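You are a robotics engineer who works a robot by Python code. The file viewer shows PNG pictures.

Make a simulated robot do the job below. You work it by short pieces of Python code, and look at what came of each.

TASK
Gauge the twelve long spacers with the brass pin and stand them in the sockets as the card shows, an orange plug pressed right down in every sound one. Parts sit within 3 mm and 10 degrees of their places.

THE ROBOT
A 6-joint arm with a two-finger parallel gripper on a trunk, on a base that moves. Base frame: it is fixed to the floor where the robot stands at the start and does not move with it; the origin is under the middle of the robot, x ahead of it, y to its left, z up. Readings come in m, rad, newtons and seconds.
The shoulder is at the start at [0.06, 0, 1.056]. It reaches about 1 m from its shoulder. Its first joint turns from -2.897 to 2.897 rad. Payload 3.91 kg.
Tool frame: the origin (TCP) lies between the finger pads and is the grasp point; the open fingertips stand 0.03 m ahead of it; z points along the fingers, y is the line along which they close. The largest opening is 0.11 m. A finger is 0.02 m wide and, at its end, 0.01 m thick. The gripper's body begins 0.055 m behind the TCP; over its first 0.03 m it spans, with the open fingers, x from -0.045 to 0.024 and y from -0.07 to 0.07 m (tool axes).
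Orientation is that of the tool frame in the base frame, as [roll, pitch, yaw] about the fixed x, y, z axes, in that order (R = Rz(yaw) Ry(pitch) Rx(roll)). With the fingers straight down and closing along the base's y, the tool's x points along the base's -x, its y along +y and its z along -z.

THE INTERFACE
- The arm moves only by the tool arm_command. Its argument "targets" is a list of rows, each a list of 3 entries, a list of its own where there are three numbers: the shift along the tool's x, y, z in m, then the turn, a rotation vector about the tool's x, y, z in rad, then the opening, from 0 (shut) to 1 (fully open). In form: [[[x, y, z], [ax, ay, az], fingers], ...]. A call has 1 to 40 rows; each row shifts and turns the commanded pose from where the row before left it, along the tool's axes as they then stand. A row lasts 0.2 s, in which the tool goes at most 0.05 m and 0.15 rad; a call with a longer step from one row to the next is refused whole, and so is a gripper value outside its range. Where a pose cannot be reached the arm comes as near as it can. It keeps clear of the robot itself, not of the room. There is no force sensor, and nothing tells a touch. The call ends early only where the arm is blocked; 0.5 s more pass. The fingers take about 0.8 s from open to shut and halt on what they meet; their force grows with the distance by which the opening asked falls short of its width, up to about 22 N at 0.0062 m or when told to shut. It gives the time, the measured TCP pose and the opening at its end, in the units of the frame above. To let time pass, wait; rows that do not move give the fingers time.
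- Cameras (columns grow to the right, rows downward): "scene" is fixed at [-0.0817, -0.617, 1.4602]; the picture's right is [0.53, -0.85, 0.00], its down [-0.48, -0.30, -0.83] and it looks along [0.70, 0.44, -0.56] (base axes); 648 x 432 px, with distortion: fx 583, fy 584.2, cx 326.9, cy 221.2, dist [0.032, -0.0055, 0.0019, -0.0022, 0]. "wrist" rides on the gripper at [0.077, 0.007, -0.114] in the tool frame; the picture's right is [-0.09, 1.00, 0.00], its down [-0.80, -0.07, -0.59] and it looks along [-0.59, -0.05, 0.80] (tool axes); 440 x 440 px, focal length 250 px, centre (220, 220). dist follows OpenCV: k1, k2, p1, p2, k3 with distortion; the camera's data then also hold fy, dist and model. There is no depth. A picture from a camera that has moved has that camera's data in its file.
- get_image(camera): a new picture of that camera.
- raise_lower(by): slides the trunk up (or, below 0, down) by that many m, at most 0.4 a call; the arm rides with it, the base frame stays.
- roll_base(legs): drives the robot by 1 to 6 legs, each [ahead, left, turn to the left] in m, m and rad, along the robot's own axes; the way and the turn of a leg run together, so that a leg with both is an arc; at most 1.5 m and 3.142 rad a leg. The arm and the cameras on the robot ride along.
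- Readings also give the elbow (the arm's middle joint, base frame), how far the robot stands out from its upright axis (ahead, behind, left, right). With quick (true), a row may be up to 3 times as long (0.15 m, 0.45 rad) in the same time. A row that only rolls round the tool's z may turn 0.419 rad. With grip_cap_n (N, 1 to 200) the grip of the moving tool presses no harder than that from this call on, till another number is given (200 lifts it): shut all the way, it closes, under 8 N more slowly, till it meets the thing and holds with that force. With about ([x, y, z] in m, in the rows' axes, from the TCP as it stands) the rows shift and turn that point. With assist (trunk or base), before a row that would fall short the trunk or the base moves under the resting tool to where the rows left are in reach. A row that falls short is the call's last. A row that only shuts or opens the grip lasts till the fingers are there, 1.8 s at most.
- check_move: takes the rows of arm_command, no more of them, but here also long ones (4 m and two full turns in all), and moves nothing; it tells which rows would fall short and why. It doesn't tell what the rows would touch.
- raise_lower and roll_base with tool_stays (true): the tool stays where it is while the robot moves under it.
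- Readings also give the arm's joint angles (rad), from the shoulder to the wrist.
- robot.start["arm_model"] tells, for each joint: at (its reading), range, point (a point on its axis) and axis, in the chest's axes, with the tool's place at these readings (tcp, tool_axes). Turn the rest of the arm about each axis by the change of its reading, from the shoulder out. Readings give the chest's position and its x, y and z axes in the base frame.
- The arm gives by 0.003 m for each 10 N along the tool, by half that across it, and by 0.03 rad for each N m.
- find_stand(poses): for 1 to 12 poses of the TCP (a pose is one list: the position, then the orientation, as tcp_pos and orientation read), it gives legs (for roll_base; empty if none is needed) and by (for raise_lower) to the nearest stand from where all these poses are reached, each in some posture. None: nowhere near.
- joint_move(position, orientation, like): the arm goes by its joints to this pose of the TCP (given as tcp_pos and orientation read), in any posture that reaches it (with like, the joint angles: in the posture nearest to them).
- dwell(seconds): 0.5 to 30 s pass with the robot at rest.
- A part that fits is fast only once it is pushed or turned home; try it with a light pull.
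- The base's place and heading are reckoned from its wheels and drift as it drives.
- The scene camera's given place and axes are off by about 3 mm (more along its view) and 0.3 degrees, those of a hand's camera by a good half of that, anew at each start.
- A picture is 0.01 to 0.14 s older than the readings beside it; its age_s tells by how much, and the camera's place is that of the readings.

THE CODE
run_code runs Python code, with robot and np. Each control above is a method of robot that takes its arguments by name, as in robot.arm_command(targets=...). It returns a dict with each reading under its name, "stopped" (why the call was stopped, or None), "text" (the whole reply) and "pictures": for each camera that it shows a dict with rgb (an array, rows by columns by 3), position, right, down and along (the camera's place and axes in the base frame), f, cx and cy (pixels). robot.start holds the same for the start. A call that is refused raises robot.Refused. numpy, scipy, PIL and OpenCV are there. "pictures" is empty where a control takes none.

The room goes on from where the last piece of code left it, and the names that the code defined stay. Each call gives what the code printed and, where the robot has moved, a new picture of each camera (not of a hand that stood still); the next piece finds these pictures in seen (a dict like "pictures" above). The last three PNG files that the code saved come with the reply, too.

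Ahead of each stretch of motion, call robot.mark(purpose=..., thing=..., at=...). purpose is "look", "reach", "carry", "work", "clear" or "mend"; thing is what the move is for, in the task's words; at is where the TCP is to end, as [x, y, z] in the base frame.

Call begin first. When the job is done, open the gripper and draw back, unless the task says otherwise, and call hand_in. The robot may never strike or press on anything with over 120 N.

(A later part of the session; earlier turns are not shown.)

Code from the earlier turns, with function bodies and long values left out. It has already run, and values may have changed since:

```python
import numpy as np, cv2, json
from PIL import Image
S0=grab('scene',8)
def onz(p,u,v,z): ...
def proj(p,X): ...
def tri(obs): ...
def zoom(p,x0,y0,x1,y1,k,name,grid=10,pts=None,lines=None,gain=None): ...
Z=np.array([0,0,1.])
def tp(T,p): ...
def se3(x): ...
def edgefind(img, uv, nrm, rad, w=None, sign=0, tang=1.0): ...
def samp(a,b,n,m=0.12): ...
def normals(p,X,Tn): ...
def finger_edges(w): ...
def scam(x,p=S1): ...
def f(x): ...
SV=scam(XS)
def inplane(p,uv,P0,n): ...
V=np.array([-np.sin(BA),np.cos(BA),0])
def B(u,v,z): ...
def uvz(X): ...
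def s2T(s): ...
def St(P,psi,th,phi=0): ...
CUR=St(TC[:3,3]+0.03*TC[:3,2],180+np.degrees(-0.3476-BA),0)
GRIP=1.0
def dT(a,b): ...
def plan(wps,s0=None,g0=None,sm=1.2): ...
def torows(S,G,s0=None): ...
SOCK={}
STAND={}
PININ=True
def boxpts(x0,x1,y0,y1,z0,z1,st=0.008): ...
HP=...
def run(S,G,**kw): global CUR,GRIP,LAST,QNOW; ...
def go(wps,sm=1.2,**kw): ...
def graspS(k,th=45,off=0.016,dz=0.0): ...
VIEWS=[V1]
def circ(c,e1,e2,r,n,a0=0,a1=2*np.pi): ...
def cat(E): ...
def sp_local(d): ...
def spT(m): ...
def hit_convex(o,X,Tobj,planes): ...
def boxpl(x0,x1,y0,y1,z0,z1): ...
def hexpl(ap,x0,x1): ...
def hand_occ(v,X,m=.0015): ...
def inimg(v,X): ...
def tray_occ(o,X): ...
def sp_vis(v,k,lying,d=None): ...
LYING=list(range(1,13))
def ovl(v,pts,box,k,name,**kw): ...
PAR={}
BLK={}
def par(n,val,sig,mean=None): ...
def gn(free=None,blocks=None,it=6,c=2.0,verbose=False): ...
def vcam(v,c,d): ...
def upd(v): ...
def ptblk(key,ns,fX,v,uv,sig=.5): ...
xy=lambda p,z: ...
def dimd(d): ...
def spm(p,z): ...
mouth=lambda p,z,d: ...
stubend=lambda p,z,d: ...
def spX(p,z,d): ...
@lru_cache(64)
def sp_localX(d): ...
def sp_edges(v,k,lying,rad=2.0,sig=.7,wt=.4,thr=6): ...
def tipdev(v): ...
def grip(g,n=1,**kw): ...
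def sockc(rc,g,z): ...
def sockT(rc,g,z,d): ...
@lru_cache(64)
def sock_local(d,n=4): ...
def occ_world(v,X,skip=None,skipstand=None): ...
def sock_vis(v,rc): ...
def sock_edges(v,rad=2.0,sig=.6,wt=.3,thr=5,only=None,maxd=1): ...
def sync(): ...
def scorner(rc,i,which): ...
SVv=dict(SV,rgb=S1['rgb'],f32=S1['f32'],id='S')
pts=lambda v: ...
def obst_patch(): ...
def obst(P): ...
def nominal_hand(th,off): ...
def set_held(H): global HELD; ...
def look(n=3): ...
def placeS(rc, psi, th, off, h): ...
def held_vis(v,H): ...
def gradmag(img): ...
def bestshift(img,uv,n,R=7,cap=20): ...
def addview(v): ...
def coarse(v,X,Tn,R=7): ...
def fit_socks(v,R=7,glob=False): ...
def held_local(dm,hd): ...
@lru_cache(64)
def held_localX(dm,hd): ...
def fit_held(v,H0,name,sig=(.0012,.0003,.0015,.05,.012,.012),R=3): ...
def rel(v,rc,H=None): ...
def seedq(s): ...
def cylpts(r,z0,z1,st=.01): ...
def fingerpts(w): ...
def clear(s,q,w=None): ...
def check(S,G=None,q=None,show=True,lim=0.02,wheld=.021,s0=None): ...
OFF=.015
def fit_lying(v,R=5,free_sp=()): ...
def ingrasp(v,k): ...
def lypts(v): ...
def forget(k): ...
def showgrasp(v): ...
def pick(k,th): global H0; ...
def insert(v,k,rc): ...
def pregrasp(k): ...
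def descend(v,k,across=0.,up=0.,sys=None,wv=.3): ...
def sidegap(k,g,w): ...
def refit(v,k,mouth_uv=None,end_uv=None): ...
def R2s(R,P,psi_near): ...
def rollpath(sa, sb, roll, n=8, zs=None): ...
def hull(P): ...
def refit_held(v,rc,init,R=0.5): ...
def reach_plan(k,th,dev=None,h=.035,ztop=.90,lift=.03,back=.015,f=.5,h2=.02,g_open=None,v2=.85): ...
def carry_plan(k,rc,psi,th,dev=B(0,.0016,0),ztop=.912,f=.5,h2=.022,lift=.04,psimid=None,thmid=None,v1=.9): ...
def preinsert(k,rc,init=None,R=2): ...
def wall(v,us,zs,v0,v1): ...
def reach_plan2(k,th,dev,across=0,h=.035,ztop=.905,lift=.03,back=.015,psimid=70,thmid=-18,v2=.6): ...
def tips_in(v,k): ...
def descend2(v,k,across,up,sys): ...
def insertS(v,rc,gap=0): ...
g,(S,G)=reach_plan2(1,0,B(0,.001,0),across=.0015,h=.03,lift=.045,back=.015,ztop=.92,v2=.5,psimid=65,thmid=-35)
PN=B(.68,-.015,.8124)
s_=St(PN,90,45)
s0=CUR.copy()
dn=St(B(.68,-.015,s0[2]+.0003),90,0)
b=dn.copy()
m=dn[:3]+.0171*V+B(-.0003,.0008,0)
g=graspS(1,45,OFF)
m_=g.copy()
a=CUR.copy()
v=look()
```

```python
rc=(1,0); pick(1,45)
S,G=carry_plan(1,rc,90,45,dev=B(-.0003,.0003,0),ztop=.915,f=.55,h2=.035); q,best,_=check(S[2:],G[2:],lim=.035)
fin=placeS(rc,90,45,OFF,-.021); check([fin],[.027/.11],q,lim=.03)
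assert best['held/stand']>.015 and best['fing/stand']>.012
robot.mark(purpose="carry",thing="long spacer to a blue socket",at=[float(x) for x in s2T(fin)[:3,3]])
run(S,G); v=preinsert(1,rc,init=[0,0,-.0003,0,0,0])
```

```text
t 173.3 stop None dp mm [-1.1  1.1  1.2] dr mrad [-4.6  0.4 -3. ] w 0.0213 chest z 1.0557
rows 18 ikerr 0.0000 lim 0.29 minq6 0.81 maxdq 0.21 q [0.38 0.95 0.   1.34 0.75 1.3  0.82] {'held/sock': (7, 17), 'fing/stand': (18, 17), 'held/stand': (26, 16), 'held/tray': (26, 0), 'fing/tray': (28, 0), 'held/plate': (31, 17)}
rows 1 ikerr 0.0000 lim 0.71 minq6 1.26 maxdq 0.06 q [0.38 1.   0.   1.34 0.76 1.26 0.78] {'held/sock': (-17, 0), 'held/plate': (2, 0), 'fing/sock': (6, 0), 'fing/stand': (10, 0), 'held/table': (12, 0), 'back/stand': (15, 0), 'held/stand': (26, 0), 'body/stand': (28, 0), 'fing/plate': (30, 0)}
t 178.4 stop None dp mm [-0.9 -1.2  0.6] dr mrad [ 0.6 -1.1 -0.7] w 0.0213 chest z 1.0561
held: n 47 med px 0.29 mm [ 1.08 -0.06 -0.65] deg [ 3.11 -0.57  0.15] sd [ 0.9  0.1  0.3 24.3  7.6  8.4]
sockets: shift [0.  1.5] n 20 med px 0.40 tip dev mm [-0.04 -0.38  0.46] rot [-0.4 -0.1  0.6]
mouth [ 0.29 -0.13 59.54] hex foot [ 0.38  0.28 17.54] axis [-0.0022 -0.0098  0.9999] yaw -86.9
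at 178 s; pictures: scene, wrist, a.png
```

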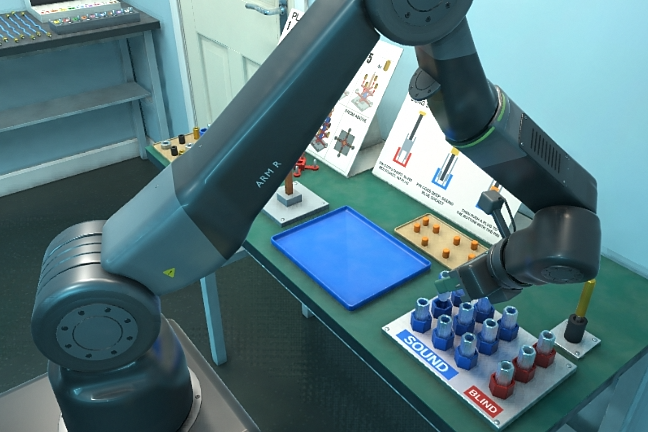

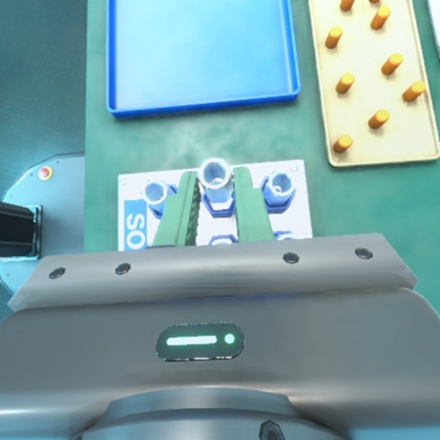

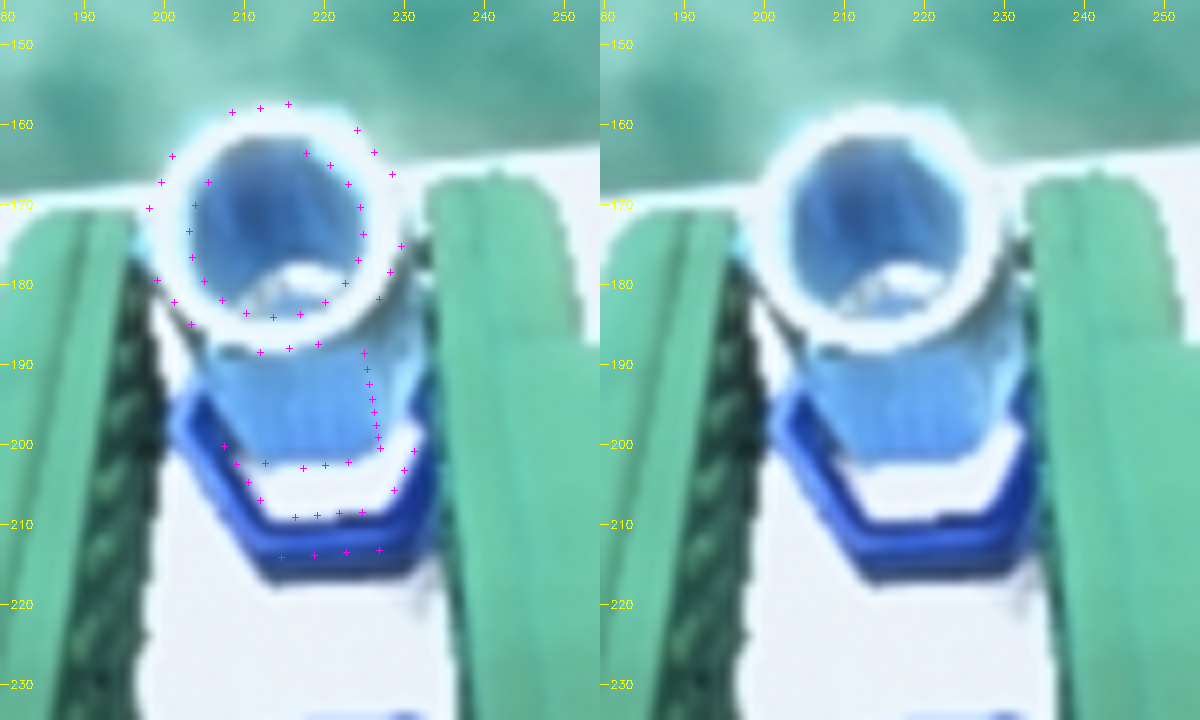

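```python
PAR[v['id']][:3]+=v['T'][:3,:3].T@(.0005*V); upd(v)
insert(v,1,rc)
v=look(); 
zoom(v,120,140,320,250,6,'a.png',gain=2)
```

```text
t 179.9 stop None dp mm [-0.8 -1.8  0.8] dr mrad [4.6 0.4 0.8] w 0.0213 chest z 1.0562
sockets: shift [-4.   4.5] n 26 med px 0.66 tip dev mm [1.95 2.57 1.3 ] rot [-0.8  1.  -0.6]
seated: mouth [ 1.91  2.16 29.46] foot [  2.05   2.62 -12.54]
Traceback (most recent call last):
  File "code77", line 3, in <module>
    insert(v,1,rc)
    ~~~~~~^^^^^^^^
  File "code37", line 5, in insert
    assert m[2]<30.2 and np.abs(m[:2]).max()<1.6,'not seated'
           ^^^^^^^^^^^^^^^^^^^^^^^^^^^^^^^^^^^^^
AssertionError: not seated
at 180 s; pictures: scene, wrist
```

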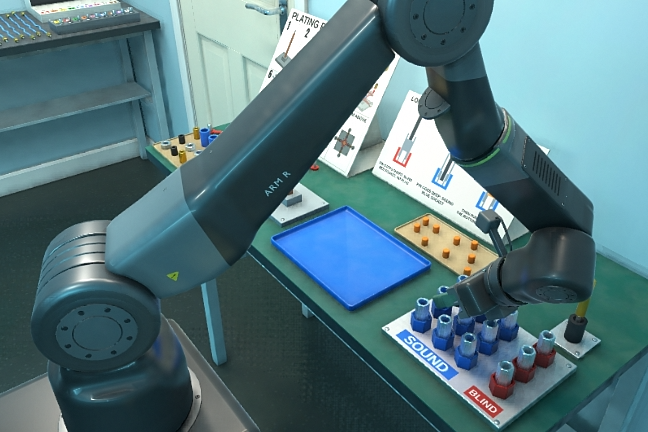

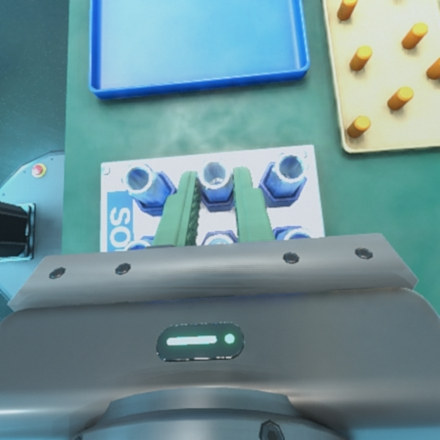

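```python
w=VIEWS[-1]
for k in [k for k in BLK if k.endswith('_'+w['id'])]: BLK.pop(k)
PAR[w['id']]=PAR[v['id']].copy(); upd(w)
zoom(w,120,140,320,250,6,'a.png',gain=2,pts=pts(w))
```

```text
at 180 s; pictures: a.png
```

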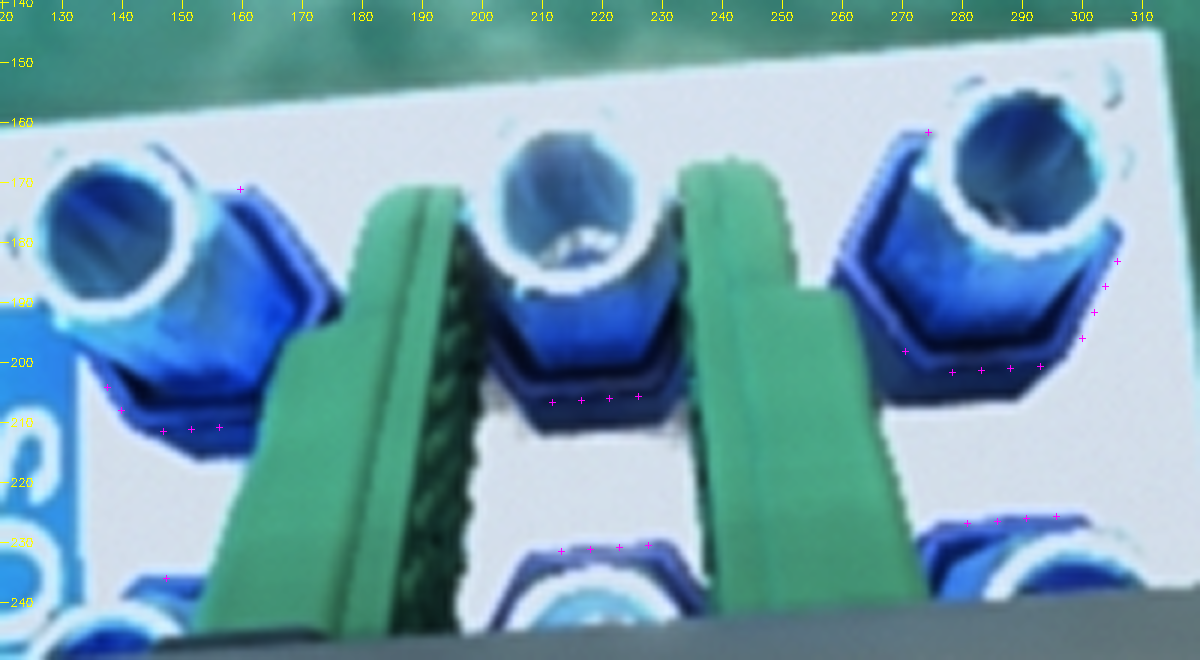

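```python
robot.mark(purpose="clear",thing="long spacer in its socket",at=[float(x) for x in s2T(CUR)[:3,3]+[0,0,.04]])
grip(0.027/0.11); set_held(None); STAND[rc]=1
sd,rs=gn(it=3); sync()
for n in ['C','zplug','zsock','zplate','zsp','zpb','grid','dim','hd']: print(n,PAR[n]*1e3)
# card rectified
S0v=dict(SV,rgb=S0['rgb'])
b0=onz(SV,498.5,247.5,.799); b1=onz(SV,373,172,.799); t0=inplane(SV,(549.5,149),b0,V); ex=(b0-b1)/np.linalg.norm(b0-b1); ey=t0-b0; Hc=np.linalg.norm(ey); ey/=Hc; Wc=np.linalg.norm(b0-b1)
xs=np.arange(0,Wc,.0003); ys=np.arange(Hc,0,-.0003); Xg,Yg=np.meshgrid(xs,ys); uv=proj(SV,b1+Xg.reshape(-1,1)*ex+Yg.reshape(-1,1)*ey).reshape(*Xg.shape,2).astype(np.float32)
Image.fromarray(cv2.remap(S0['rgb'],uv[...,0],uv[...,1],cv2.INTER_CUBIC)).save('card.png')
PV=[i for i,w_ in enumerate(VIEWS) if inimg(w_,np.array([[.6793,-.5845,.84]]))[0] and np.linalg.norm(w_['position']-[.6793,-.5845,.84])<.33]
print(PV)
ims=[]
for i in (4,14,42):
    w_=VIEWS[i]; c=proj(w_,[[.6793,-.5845,.80],[.6793,-.5845,.92]]); x0=max(0,int(c[:,0].min()-25)); y0=max(0,int(c[:,1].min()-25)); print(i,c)
zoom(VIEWS[14],20,135,170,250,7,'a.png',grid=10); zoom(VIEWS[4],30,30,170,185,7,'b.png')
```

```text
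t 180.9 stop None dp mm [-1.2 -1.3 -2.3] dr mrad [ 7.6  3.9 -0.6] w 0.0271 chest z 1.0559
C [ 2.2055  1.5856 -0.975  -1.7429  3.3476  4.1856]
zplug [818.3698]
zsock [832.7936]
zplate [809.2262]
zsp [812.7073]
zpb [804.3699]
grid [ 656.1671 -165.2072   -2.9485   45.7008   45.6708  154.9581]
dim [18.4219 42.4351  7.179   6.4587  7.5196  4.9293]
hd [6.5153 1.3425]
[4, 5, 6, 10, 11, 14, 15, 18, 19, 22, 23, 26, 27, 30, 31, 43, 48, 49, 53]
4 [[128.4846 153.1144]
 [ 34.1672  51.6864]]
14 [[127.5024 217.3185]
 [ 22.9236 167.4153]]
42 [[264.8136 277.0605]
 [273.2805 346.1068]]
at 181 s; pictures: scene, wrist, card.png, a.png, b.png
```

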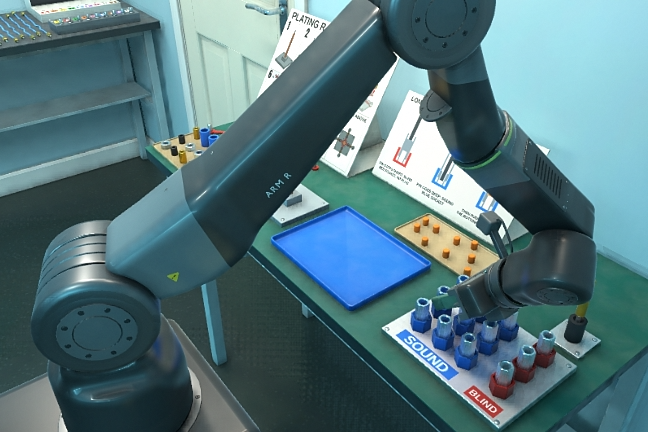

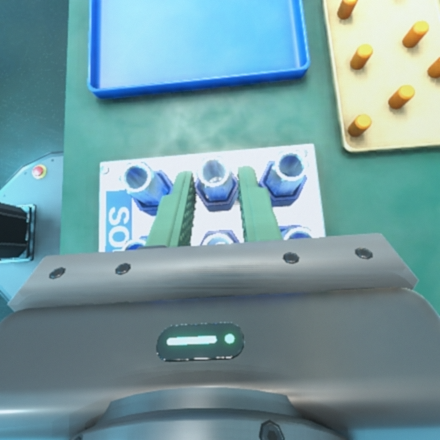

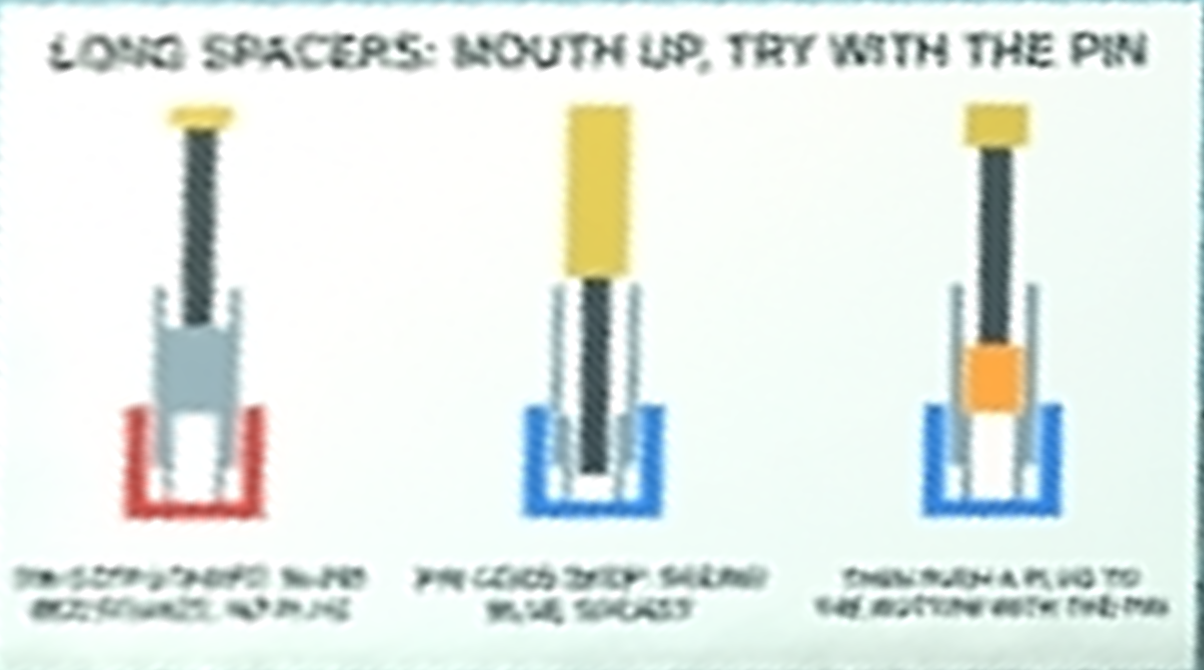

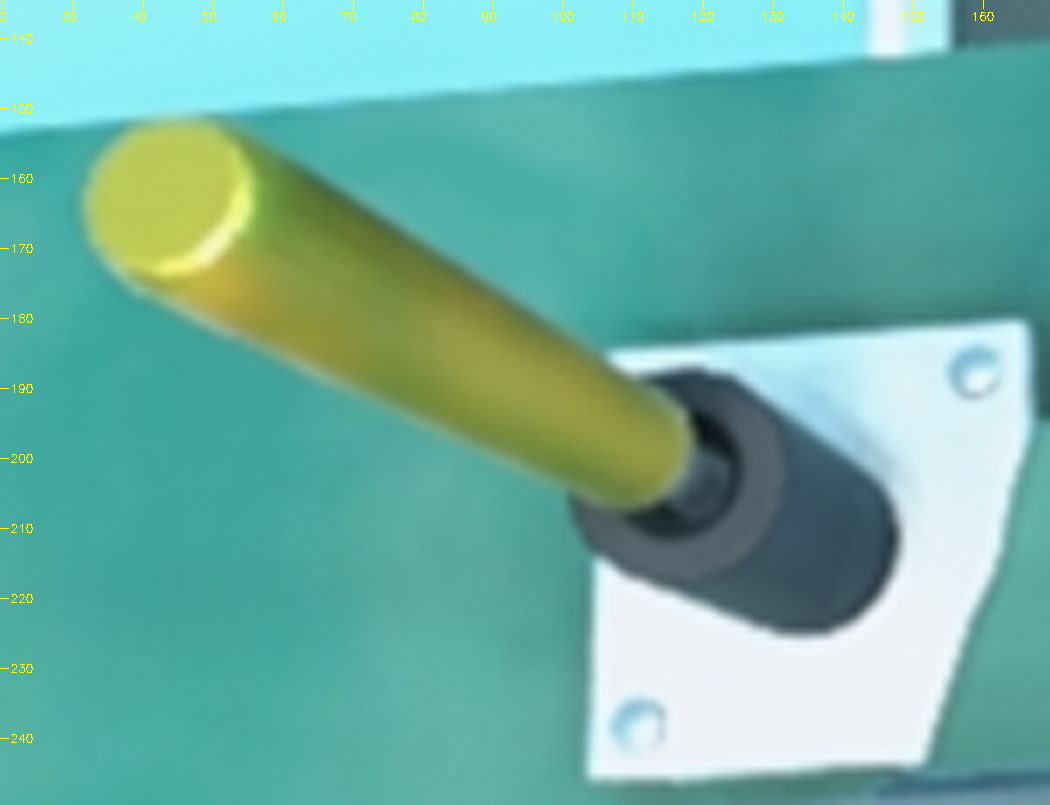

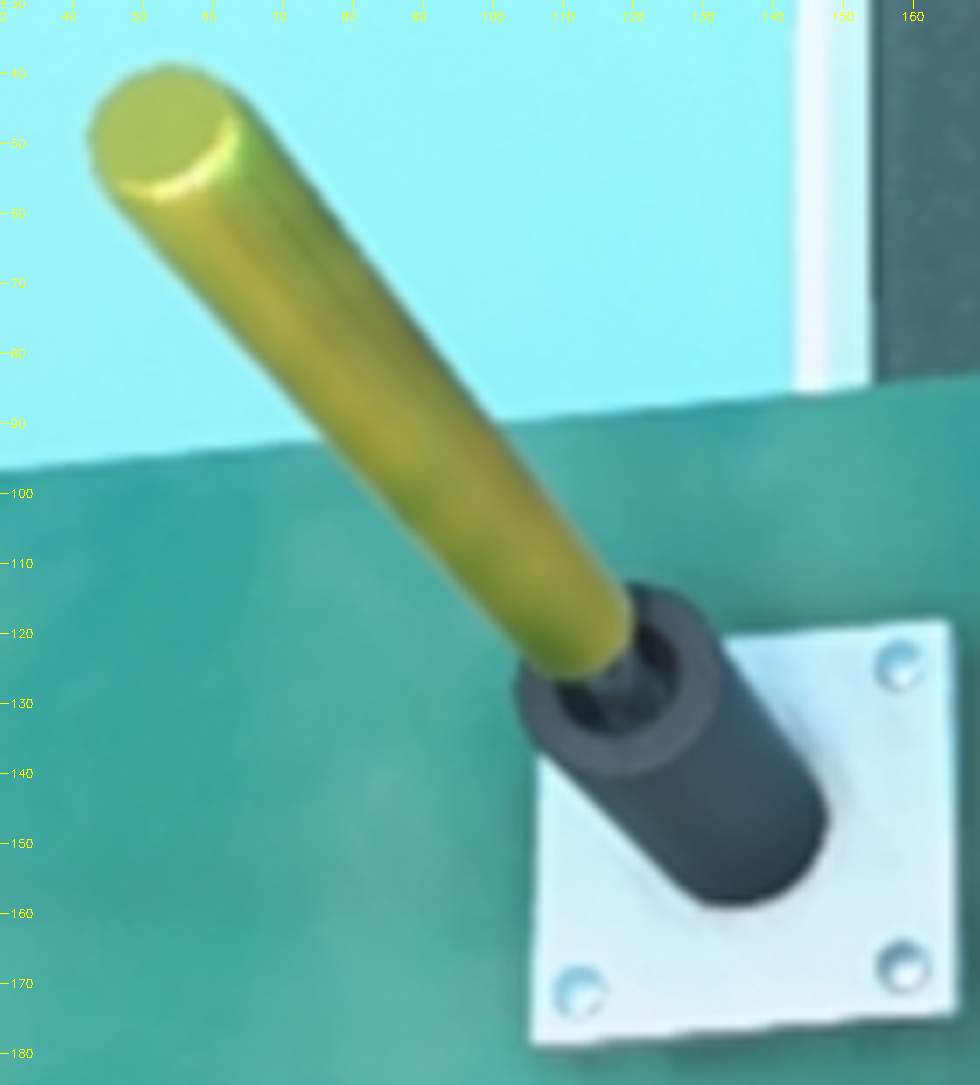

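```python
print(uvz(tri([(VIEWS[14],43.5,162.5),(VIEWS[4],53.5,48),(SV,590.5,279.5)])[0]),uvz(tri([(VIEWS[14],116,202),(VIEWS[4],107,126.5),(SV,578,319)])[0]))
ptop=tri([(VIEWS[14],43.5,162.5),(VIEWS[4],53.5,48),(SV,590.5,279.5)])[0]; htop=tri([(VIEWS[14],116,202),(VIEWS[4],107,126.5),(SV,578,319)])[0]
par('hold',[*htop,.0125,.007],[.004,.004,.004,.002,.002]); par('pin',[*ptop,0,0],[.004,.004,.004,.05,.05]); par('pind',[.007,.065,.0035],[.002,.01,.001])
def sil(o,c,ax,r,ts):
    d=o-c; d=d-ax*(d@ax); D=np.linalg.norm(d); e1=d/D; e2=np.cross(ax,e1); ca=r/D; sa=np.sqrt(1-ca*ca)
    X=np.vstack([c+np.array(ts)[:,None]*ax+r*(ca*e1+s_*sa*e2) for s_ in(1,-1)]); return X,np.tile(ax,(len(X),1))
def arc(o,c,ax,r,n,a0,a1):
    d=o-c; d=d-ax*(d@ax); e1=d/np.linalg.norm(d); return circ(c,e1,np.cross(ax,e1),r,n,np.radians(a0),np.radians(a1))
def pin_model(o,h,p,d):
    ax=np.array([p[3],p[4],1.]); ax/=np.linalg.norm(ax); top=p[:3]; hc=h[:3]
    return cat([sil(o,top,ax,d[0],-np.linspace(.006,d[1]-.004,10)),arc(o,top-ax*.0005,ax,d[0]-.0004,8,110,250),arc(o,top-ax*d[1],ax,d[0],6,-65,65),
                sil(o,hc,Z,h[3],-np.linspace(.004,.028,5)),arc(o,hc,Z,h[3],12,-125,125),arc(o,hc,Z,h[4],8,-80,80)])
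def gen_edges(v,key,ns,model,rad,sig=.5,wt=.3,thr=4,occ=True,extra=None):
    BLK.pop(key,None); X,Tn=model(v['position'],*[PAR[n] for n in ns]); vis=inimg(v,X)
    if occ: vis&=~occ_world(v,X)
    if extra is not None: vis&=extra(v,X)
    I=np.where(vis)[0]
    if len(I)<4: return np.zeros((0,3))
    uv,n=normals(v,X[I],Tn[I]); o,st=edgefind(v['f32'],uv,n,rad); ok=st>thr; I=I[ok]; q=(uv+o[:,None]*n)[ok]; n=n[ok]; pos=v['position'].copy()
    if v['id']=='S': BLK[key]=(['S']+ns,lambda s_,*a:((proj(scam(s_),model(pos,*a)[0][I])-q)*n).sum(1)/sig,wt)
    else: BLK[key]=(['C',v['id']]+ns,lambda c,d,*a:((proj(vcam(v,c,d),model(pos,*a)[0][I])-q)*n).sum(1)/sig,wt)
    return X[I]
SVv.update({k:SV[k] for k in('position','right','down','along')})
for rad in (3,2,1.5,1.2):
    for w_ in [VIEWS[i] for i in PV]+[SVv]: gen_edges(w_,'pin_'+w_['id'],['hold','pin','pind'],pin_model,rad)
    sd,rs=gn(['hold','pin','pind'],it=4)
print(uvz(PAR['hold'][:3]),PAR['hold'][3:]*1e3,uvz(PAR['pin'][:3]),uvz(np.r_[PAR['pin'][3:],0]),PAR['pind']*1e3,{k:v_*1e3 for k,v_ in sd.items()},np.median(np.abs(np.concatenate(list(rs.values()))))*.5)
mp=lambda w_:proj(w_,pin_model(w_['position'],PAR['hold'],PAR['pin'],PAR['pind'])[0])
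zoom(VIEWS[14],20,135,170,250,7,'a.png',grid=10,pts=mp(VIEWS[14])); zoom(VIEWS[48],320,0,420,150,7,'b.png',pts=mp(VIEWS[48]))
```

```text
[ 0.8281 -0.3196  0.9196] [ 0.8326 -0.3198  0.8424]
[ 0.8286 -0.32    0.8428] [12.5945  7.2542] [ 0.8284 -0.3198  0.9195] [-0.0025  0.0048  0.    ] [ 6.5237 66.2738  3.5   ] {'hold': array([0.0668, 0.1023, 0.1283, 0.0447, 0.0976]), 'pin': array([0.1462, 0.2269, 0.2216, 3.3391, 5.0994]), 'pind': array([0.0399, 0.3048, 1.    ])} 0.2717122678770772
at 181 s; pictures: a.png, b.png
```

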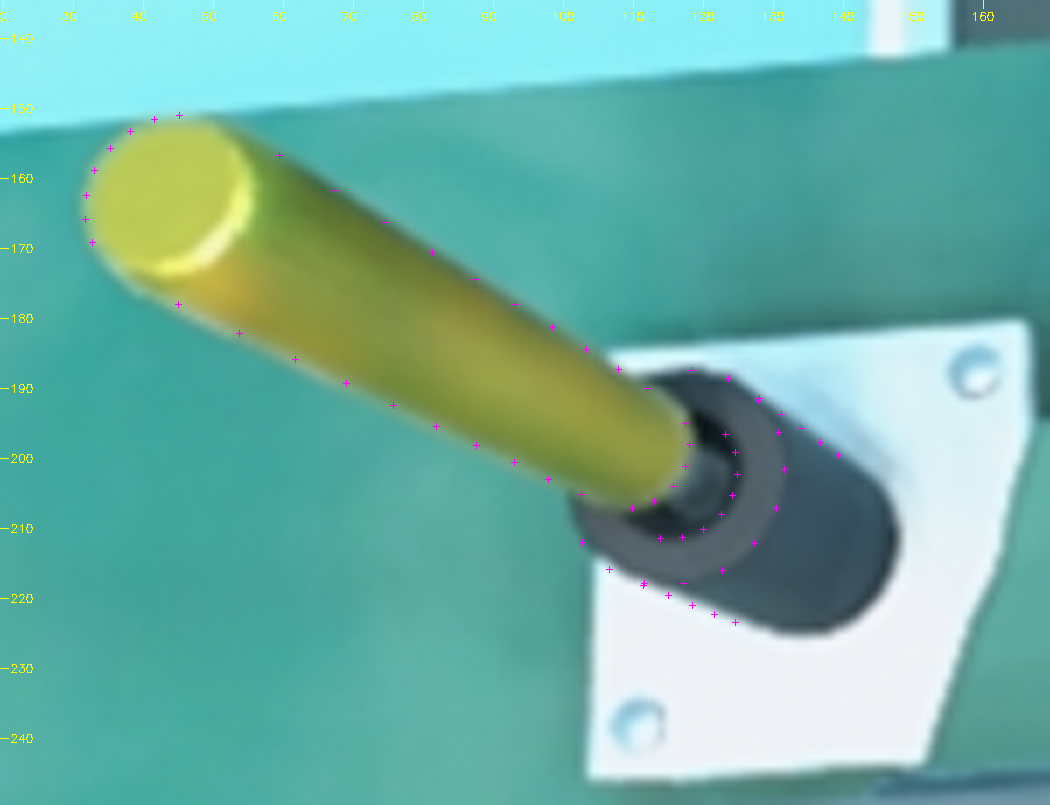

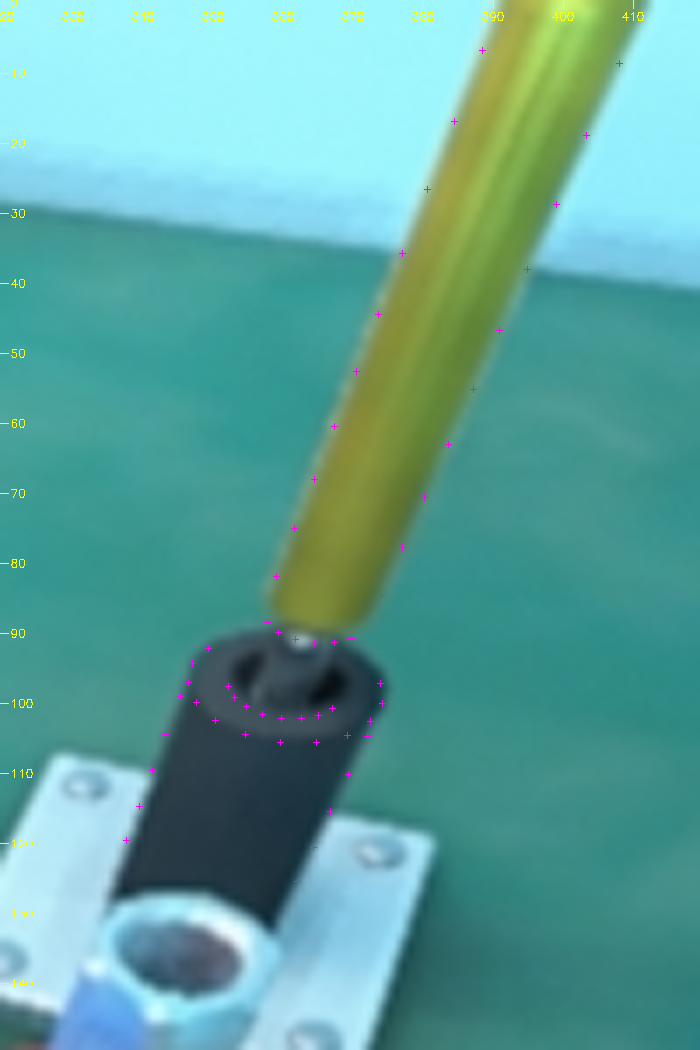

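```python
PINP=PAR['pin'][:3].copy()
_obst2=obst
def obst(P):
    D=_obst2(P)
    def cyl(c,r,z1):
        d=np.stack([np.linalg.norm(P[:,:2]-c[:2],axis=1)-r,P[:,2]-z1],1); return np.linalg.norm(np.maximum(d,0),axis=1)+np.minimum(d.max(1),0)
    D['pin']=np.minimum(cyl(PINP,.0126,.843),cyl(PINP,.0066,.920) if PININ else 9)
    if STAND: D['stand']=np.min([cyl(SOCK[k],.0105,.862) for k in STAND],0)
    return D
gpin=St(np.r_[PINP[:2],.876],90,0); above=gpin.copy(); above[2]=.932
out=CUR.copy(); out[:3]+=.045*Z-.012*V; m2=above.copy(); m2[2]=.955; mid=out+(m2-out)*.45; mid[2]=.95
S,G=plan([(out,.4),(mid,.9),(m2,.8),(above,.3)]); q,best,_=check(S[3:],G[3:],lim=.04); check([gpin],[GRIP],q,lim=.04)
assert min(best.values())>.012
robot.mark(purpose="reach",thing="brass pin",at=[float(x) for x in s2T(gpin)[:3,3]])
run(S,G); v=look(); 
zoom(v,140,0,330,250,5,'a.png',grid=20,pts=np.vstack([mp(v),pts(v)]))
```

```text
rows 10 ikerr 0.0000 lim 0.68 minq6 1.20 maxdq 0.11 q [ 0.26  0.96  0.    0.99 -0.    1.2   1.31] {'fing/pin': (14, 9), 'fing/stand': (32, 0)}
rows 1 ikerr 0.0000 lim 0.81 minq6 1.09 maxdq 0.10 q [ 0.26  1.03  0.    1.02 -0.    1.09  1.31] {'fing/pin': (7, 0)}
t 184.0 stop None dp mm [-1.4 -0.1 -1.2] dr mrad [ 0.   1.6 -4.6] w 0.0271 chest z 1.0561
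at 184 s; pictures: scene, wrist, a.png
```

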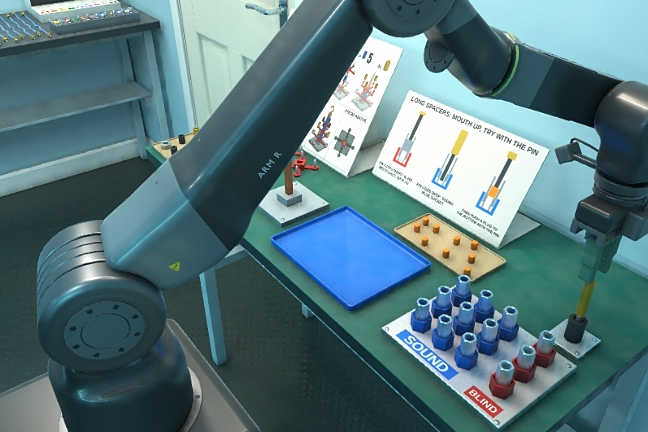

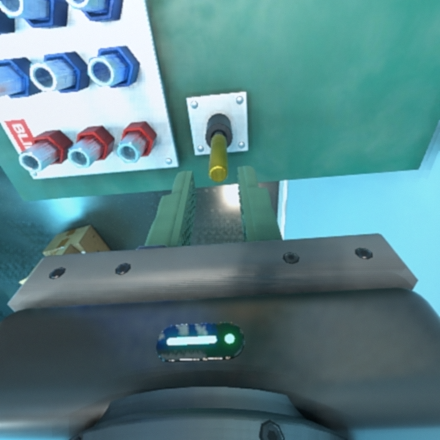

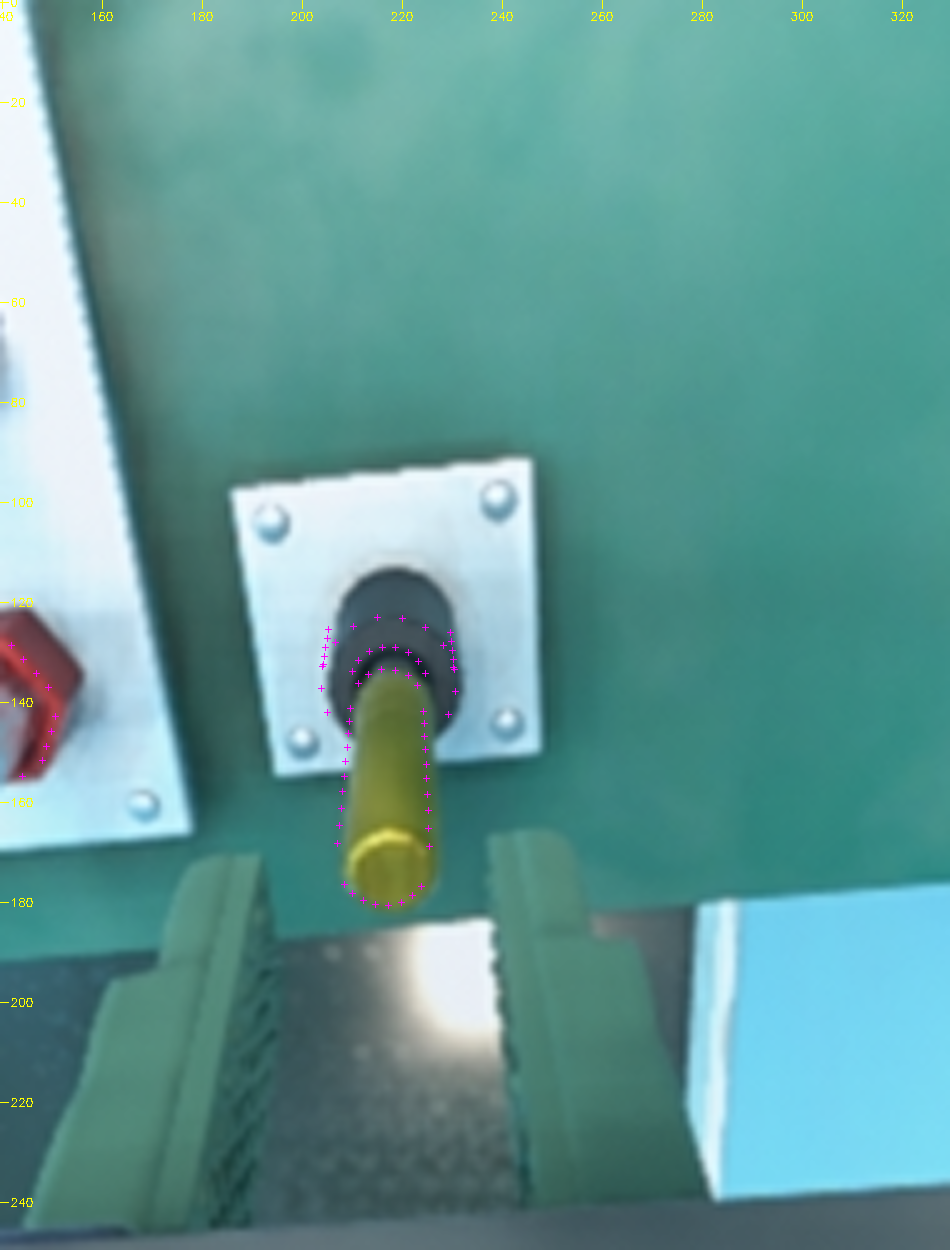

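```python
def fit_pin(v,R=4,socks=True):
    X,Tn=pin_model(v['position'],PAR['hold'],PAR['pin'],PAR['pind']); k=inimg(v,X)&~occ_world(v,X); sh=coarse(v,X[k],Tn[k],R)
    for rad in (2,1.5,1.2):
        gen_edges(v,'pin_'+v['id'],['hold','pin','pind'],pin_model,rad)
        if socks: sock_edges(v,rad,wt=.1)
        sd,rs=gn([v['id']],it=4); upd(v)
    T=v['T']@se3(PAR[v['id']]); p=PAR['pin']; ax=np.r_[p[3:],1]
    print('pin: shift',sh[0],'med px %.2f'%(np.median(np.abs(rs['pin_'+v['id']]))*.5),'tip dev',np.round(uvz(tipdev(v))*1e3,2),'rot',np.round(PAR[v['id']][3:]*1e3,1),'pin mid in tool',np.round(tp(np.linalg.inv(T),p[:3]-ax*.025)[0]*1e3,2))
fit_pin(v)
g=CUR.copy(); g[:3]=np.r_[PINP[:2],.876]-.7*tipdev(v); m=g.copy(); m[2]=.915
go([(m,.3),(g,.3)],sm=.9)
w=look(); PAR[w['id']]=PAR[v['id']].copy(); upd(w); fit_pin(w)
zoom(w,170,120,270,250,8,'a.png',pts=mp(w)); zoom(w,0,0,170,180,6,'b.png',pts=pts(w))
```

```text
pin: shift [1.5 0. ] med px 0.20 tip dev [-1.11  0.07 -0.87] rot [ 0.7 -1.1  5.8] pin mid in tool [-0.14  1.2  66.63]
t 185.4 stop None dp mm [-0.7 -2.  -0.9] dr mrad [ 0.   3.6 -4.6] w 0.0271 chest z 1.0561
pin: shift [-2. -2.] med px 0.21 tip dev [ 0.23 -0.83  0.21] rot [-0.6 -1.6  4.6] pin mid in tool [ 0.73 -0.93 12.31]
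at 185 s; pictures: scene, wrist, a.png, b.png
```

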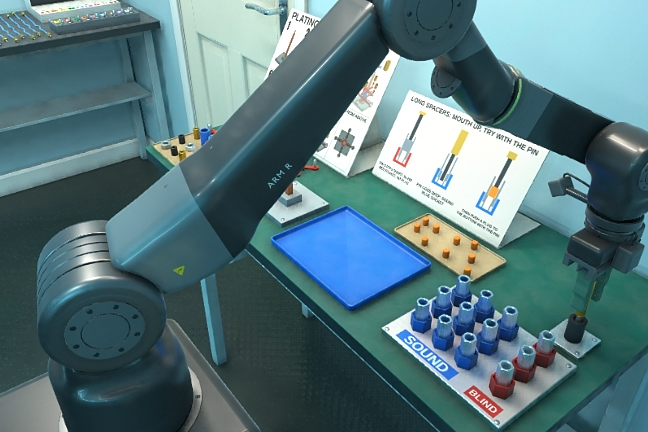

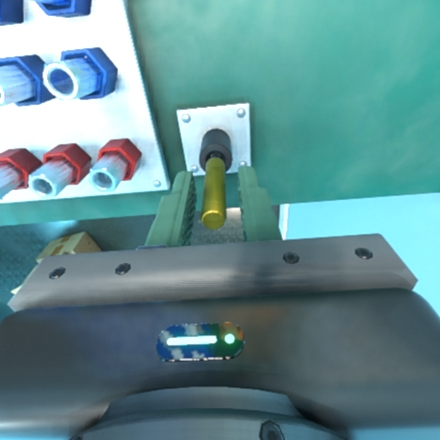

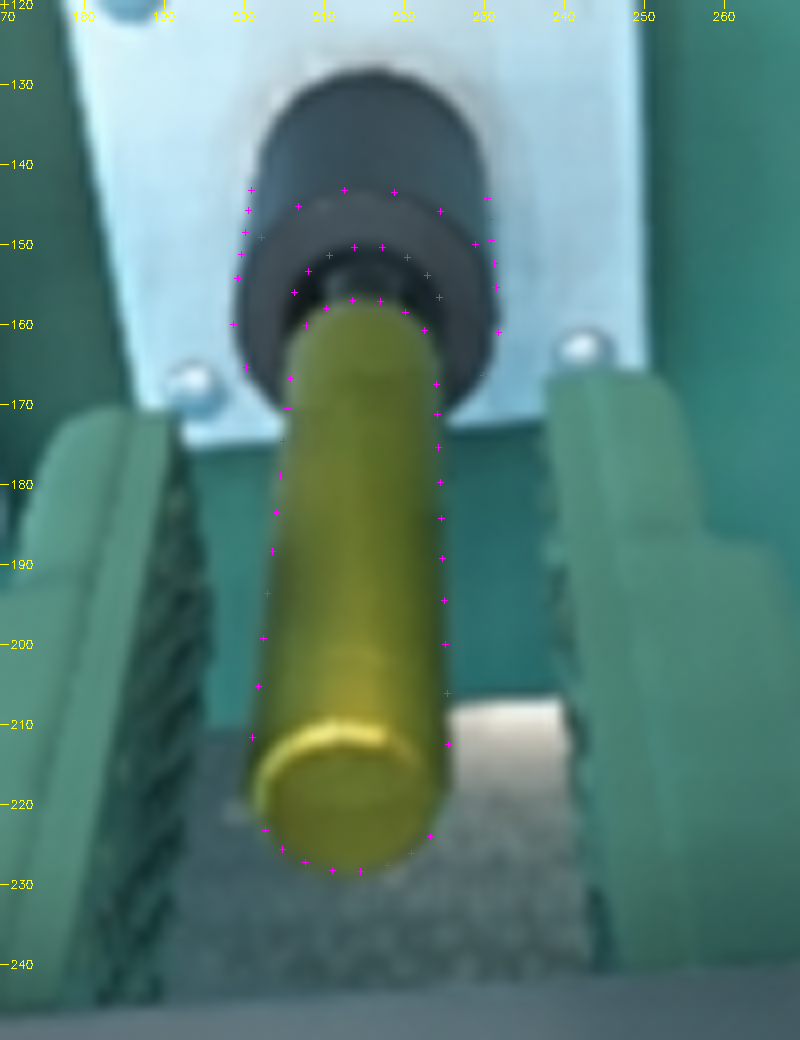

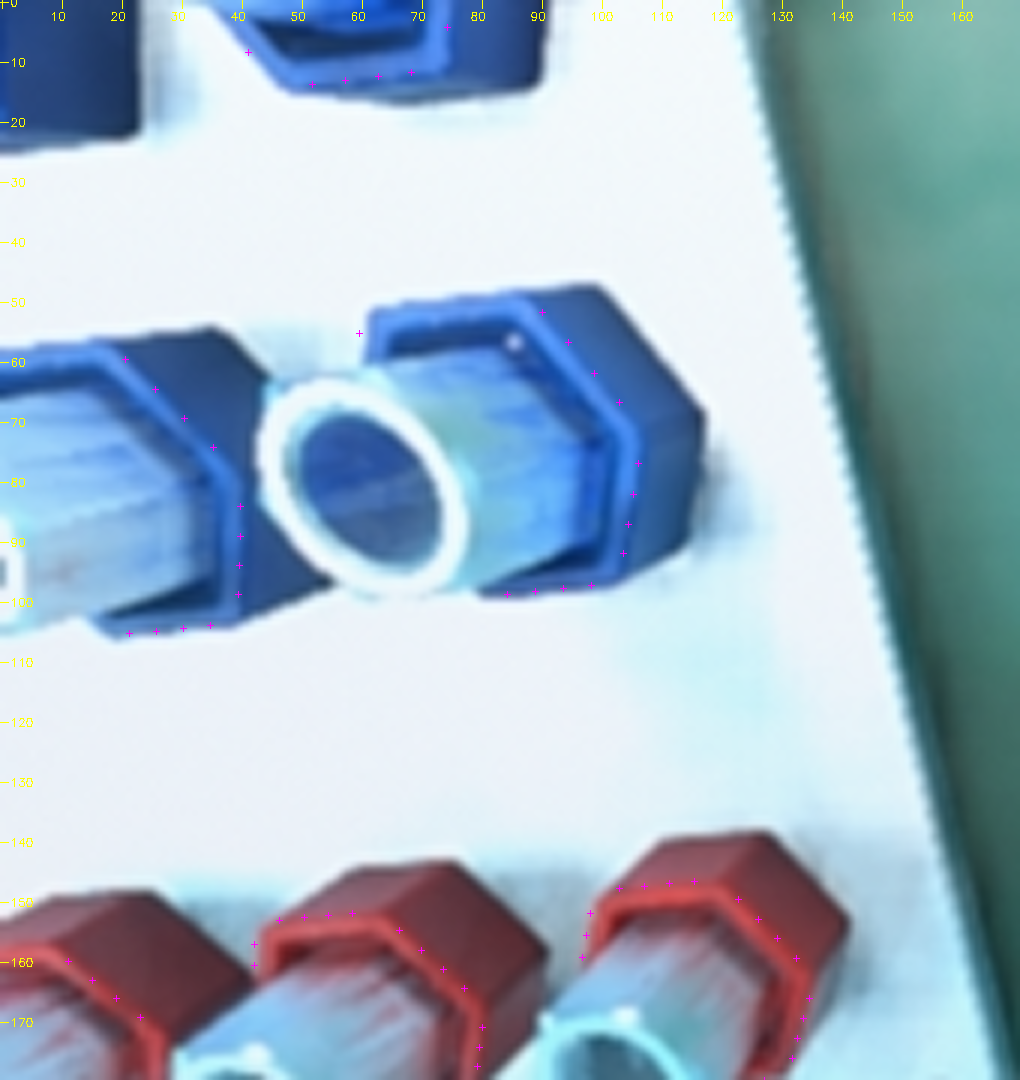

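```python
grip(0.0); PINGRASP=CUR.copy(); wg=look(); PAR[wg['id']]=PAR[w['id']].copy(); upd(wg); fit_pin(wg)
PININ=False; ZM=.8617; LP=.068
HP['held']=np.vstack([cylpts(.0065,-.014,.053,.005),cylpts(.0035,.053,.098,.004)])
HELD=(np.eye(4),boxpl(-.008,.008,-.008,.008,-.016,.099))
def overS(rc,h,xy=None): return St(np.r_[SOCK[rc][:2] if xy is None else xy,ZM+h+LP],90,0)
rc=(2,3); up=CUR.copy(); up[2]+=.045; up2=CUR.copy(); up2[2]=ZM+.018+LP; m2=overS(rc,.018); pre=overS(rc,.008)
S,G=plan([(up,.3),(up2,.5),(m2,.6),(pre,.25)],sm=1.0); check(S[4:],G[4:],wheld=.013)
robot.mark(purpose="work",thing="gauge a long spacer with the brass pin",at=[float(x) for x in s2T(overS(rc,-.01))[:3,3]])
run(S,G); v=look(); 
zoom(v,180,115,255,240,8,'a.png',grid=5); zoom(v,60,0,300,200,4,'b.png',pts=pts(v),grid=20)
```

```text
t 186.2 stop None dp mm [-0.6 -2.2 -0.7] dr mrad [ 2.   3.6 -4.6] w 0.0132 chest z 1.0561
pin: shift [0. 0.] med px 0.32 tip dev [ 0.24 -0.93 -0.51] rot [-1.9 -3.   4. ] pin mid in tool [ 0.81 -0.92 11.58]
rows 6 ikerr 0.0000 lim 0.79 minq6 1.06 maxdq 0.11 q [ 0.3   0.8   0.    1.28 -0.    1.06  1.27] {'held/stand': (8, 5)}
t 188.5 stop None dp mm [-2.9 -0.8 -1.7] dr mrad [ 2.   3.6 -4.6] w 0.0132 chest z 1.0561
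at 189 s; pictures: scene, wrist, a.png, b.png
```

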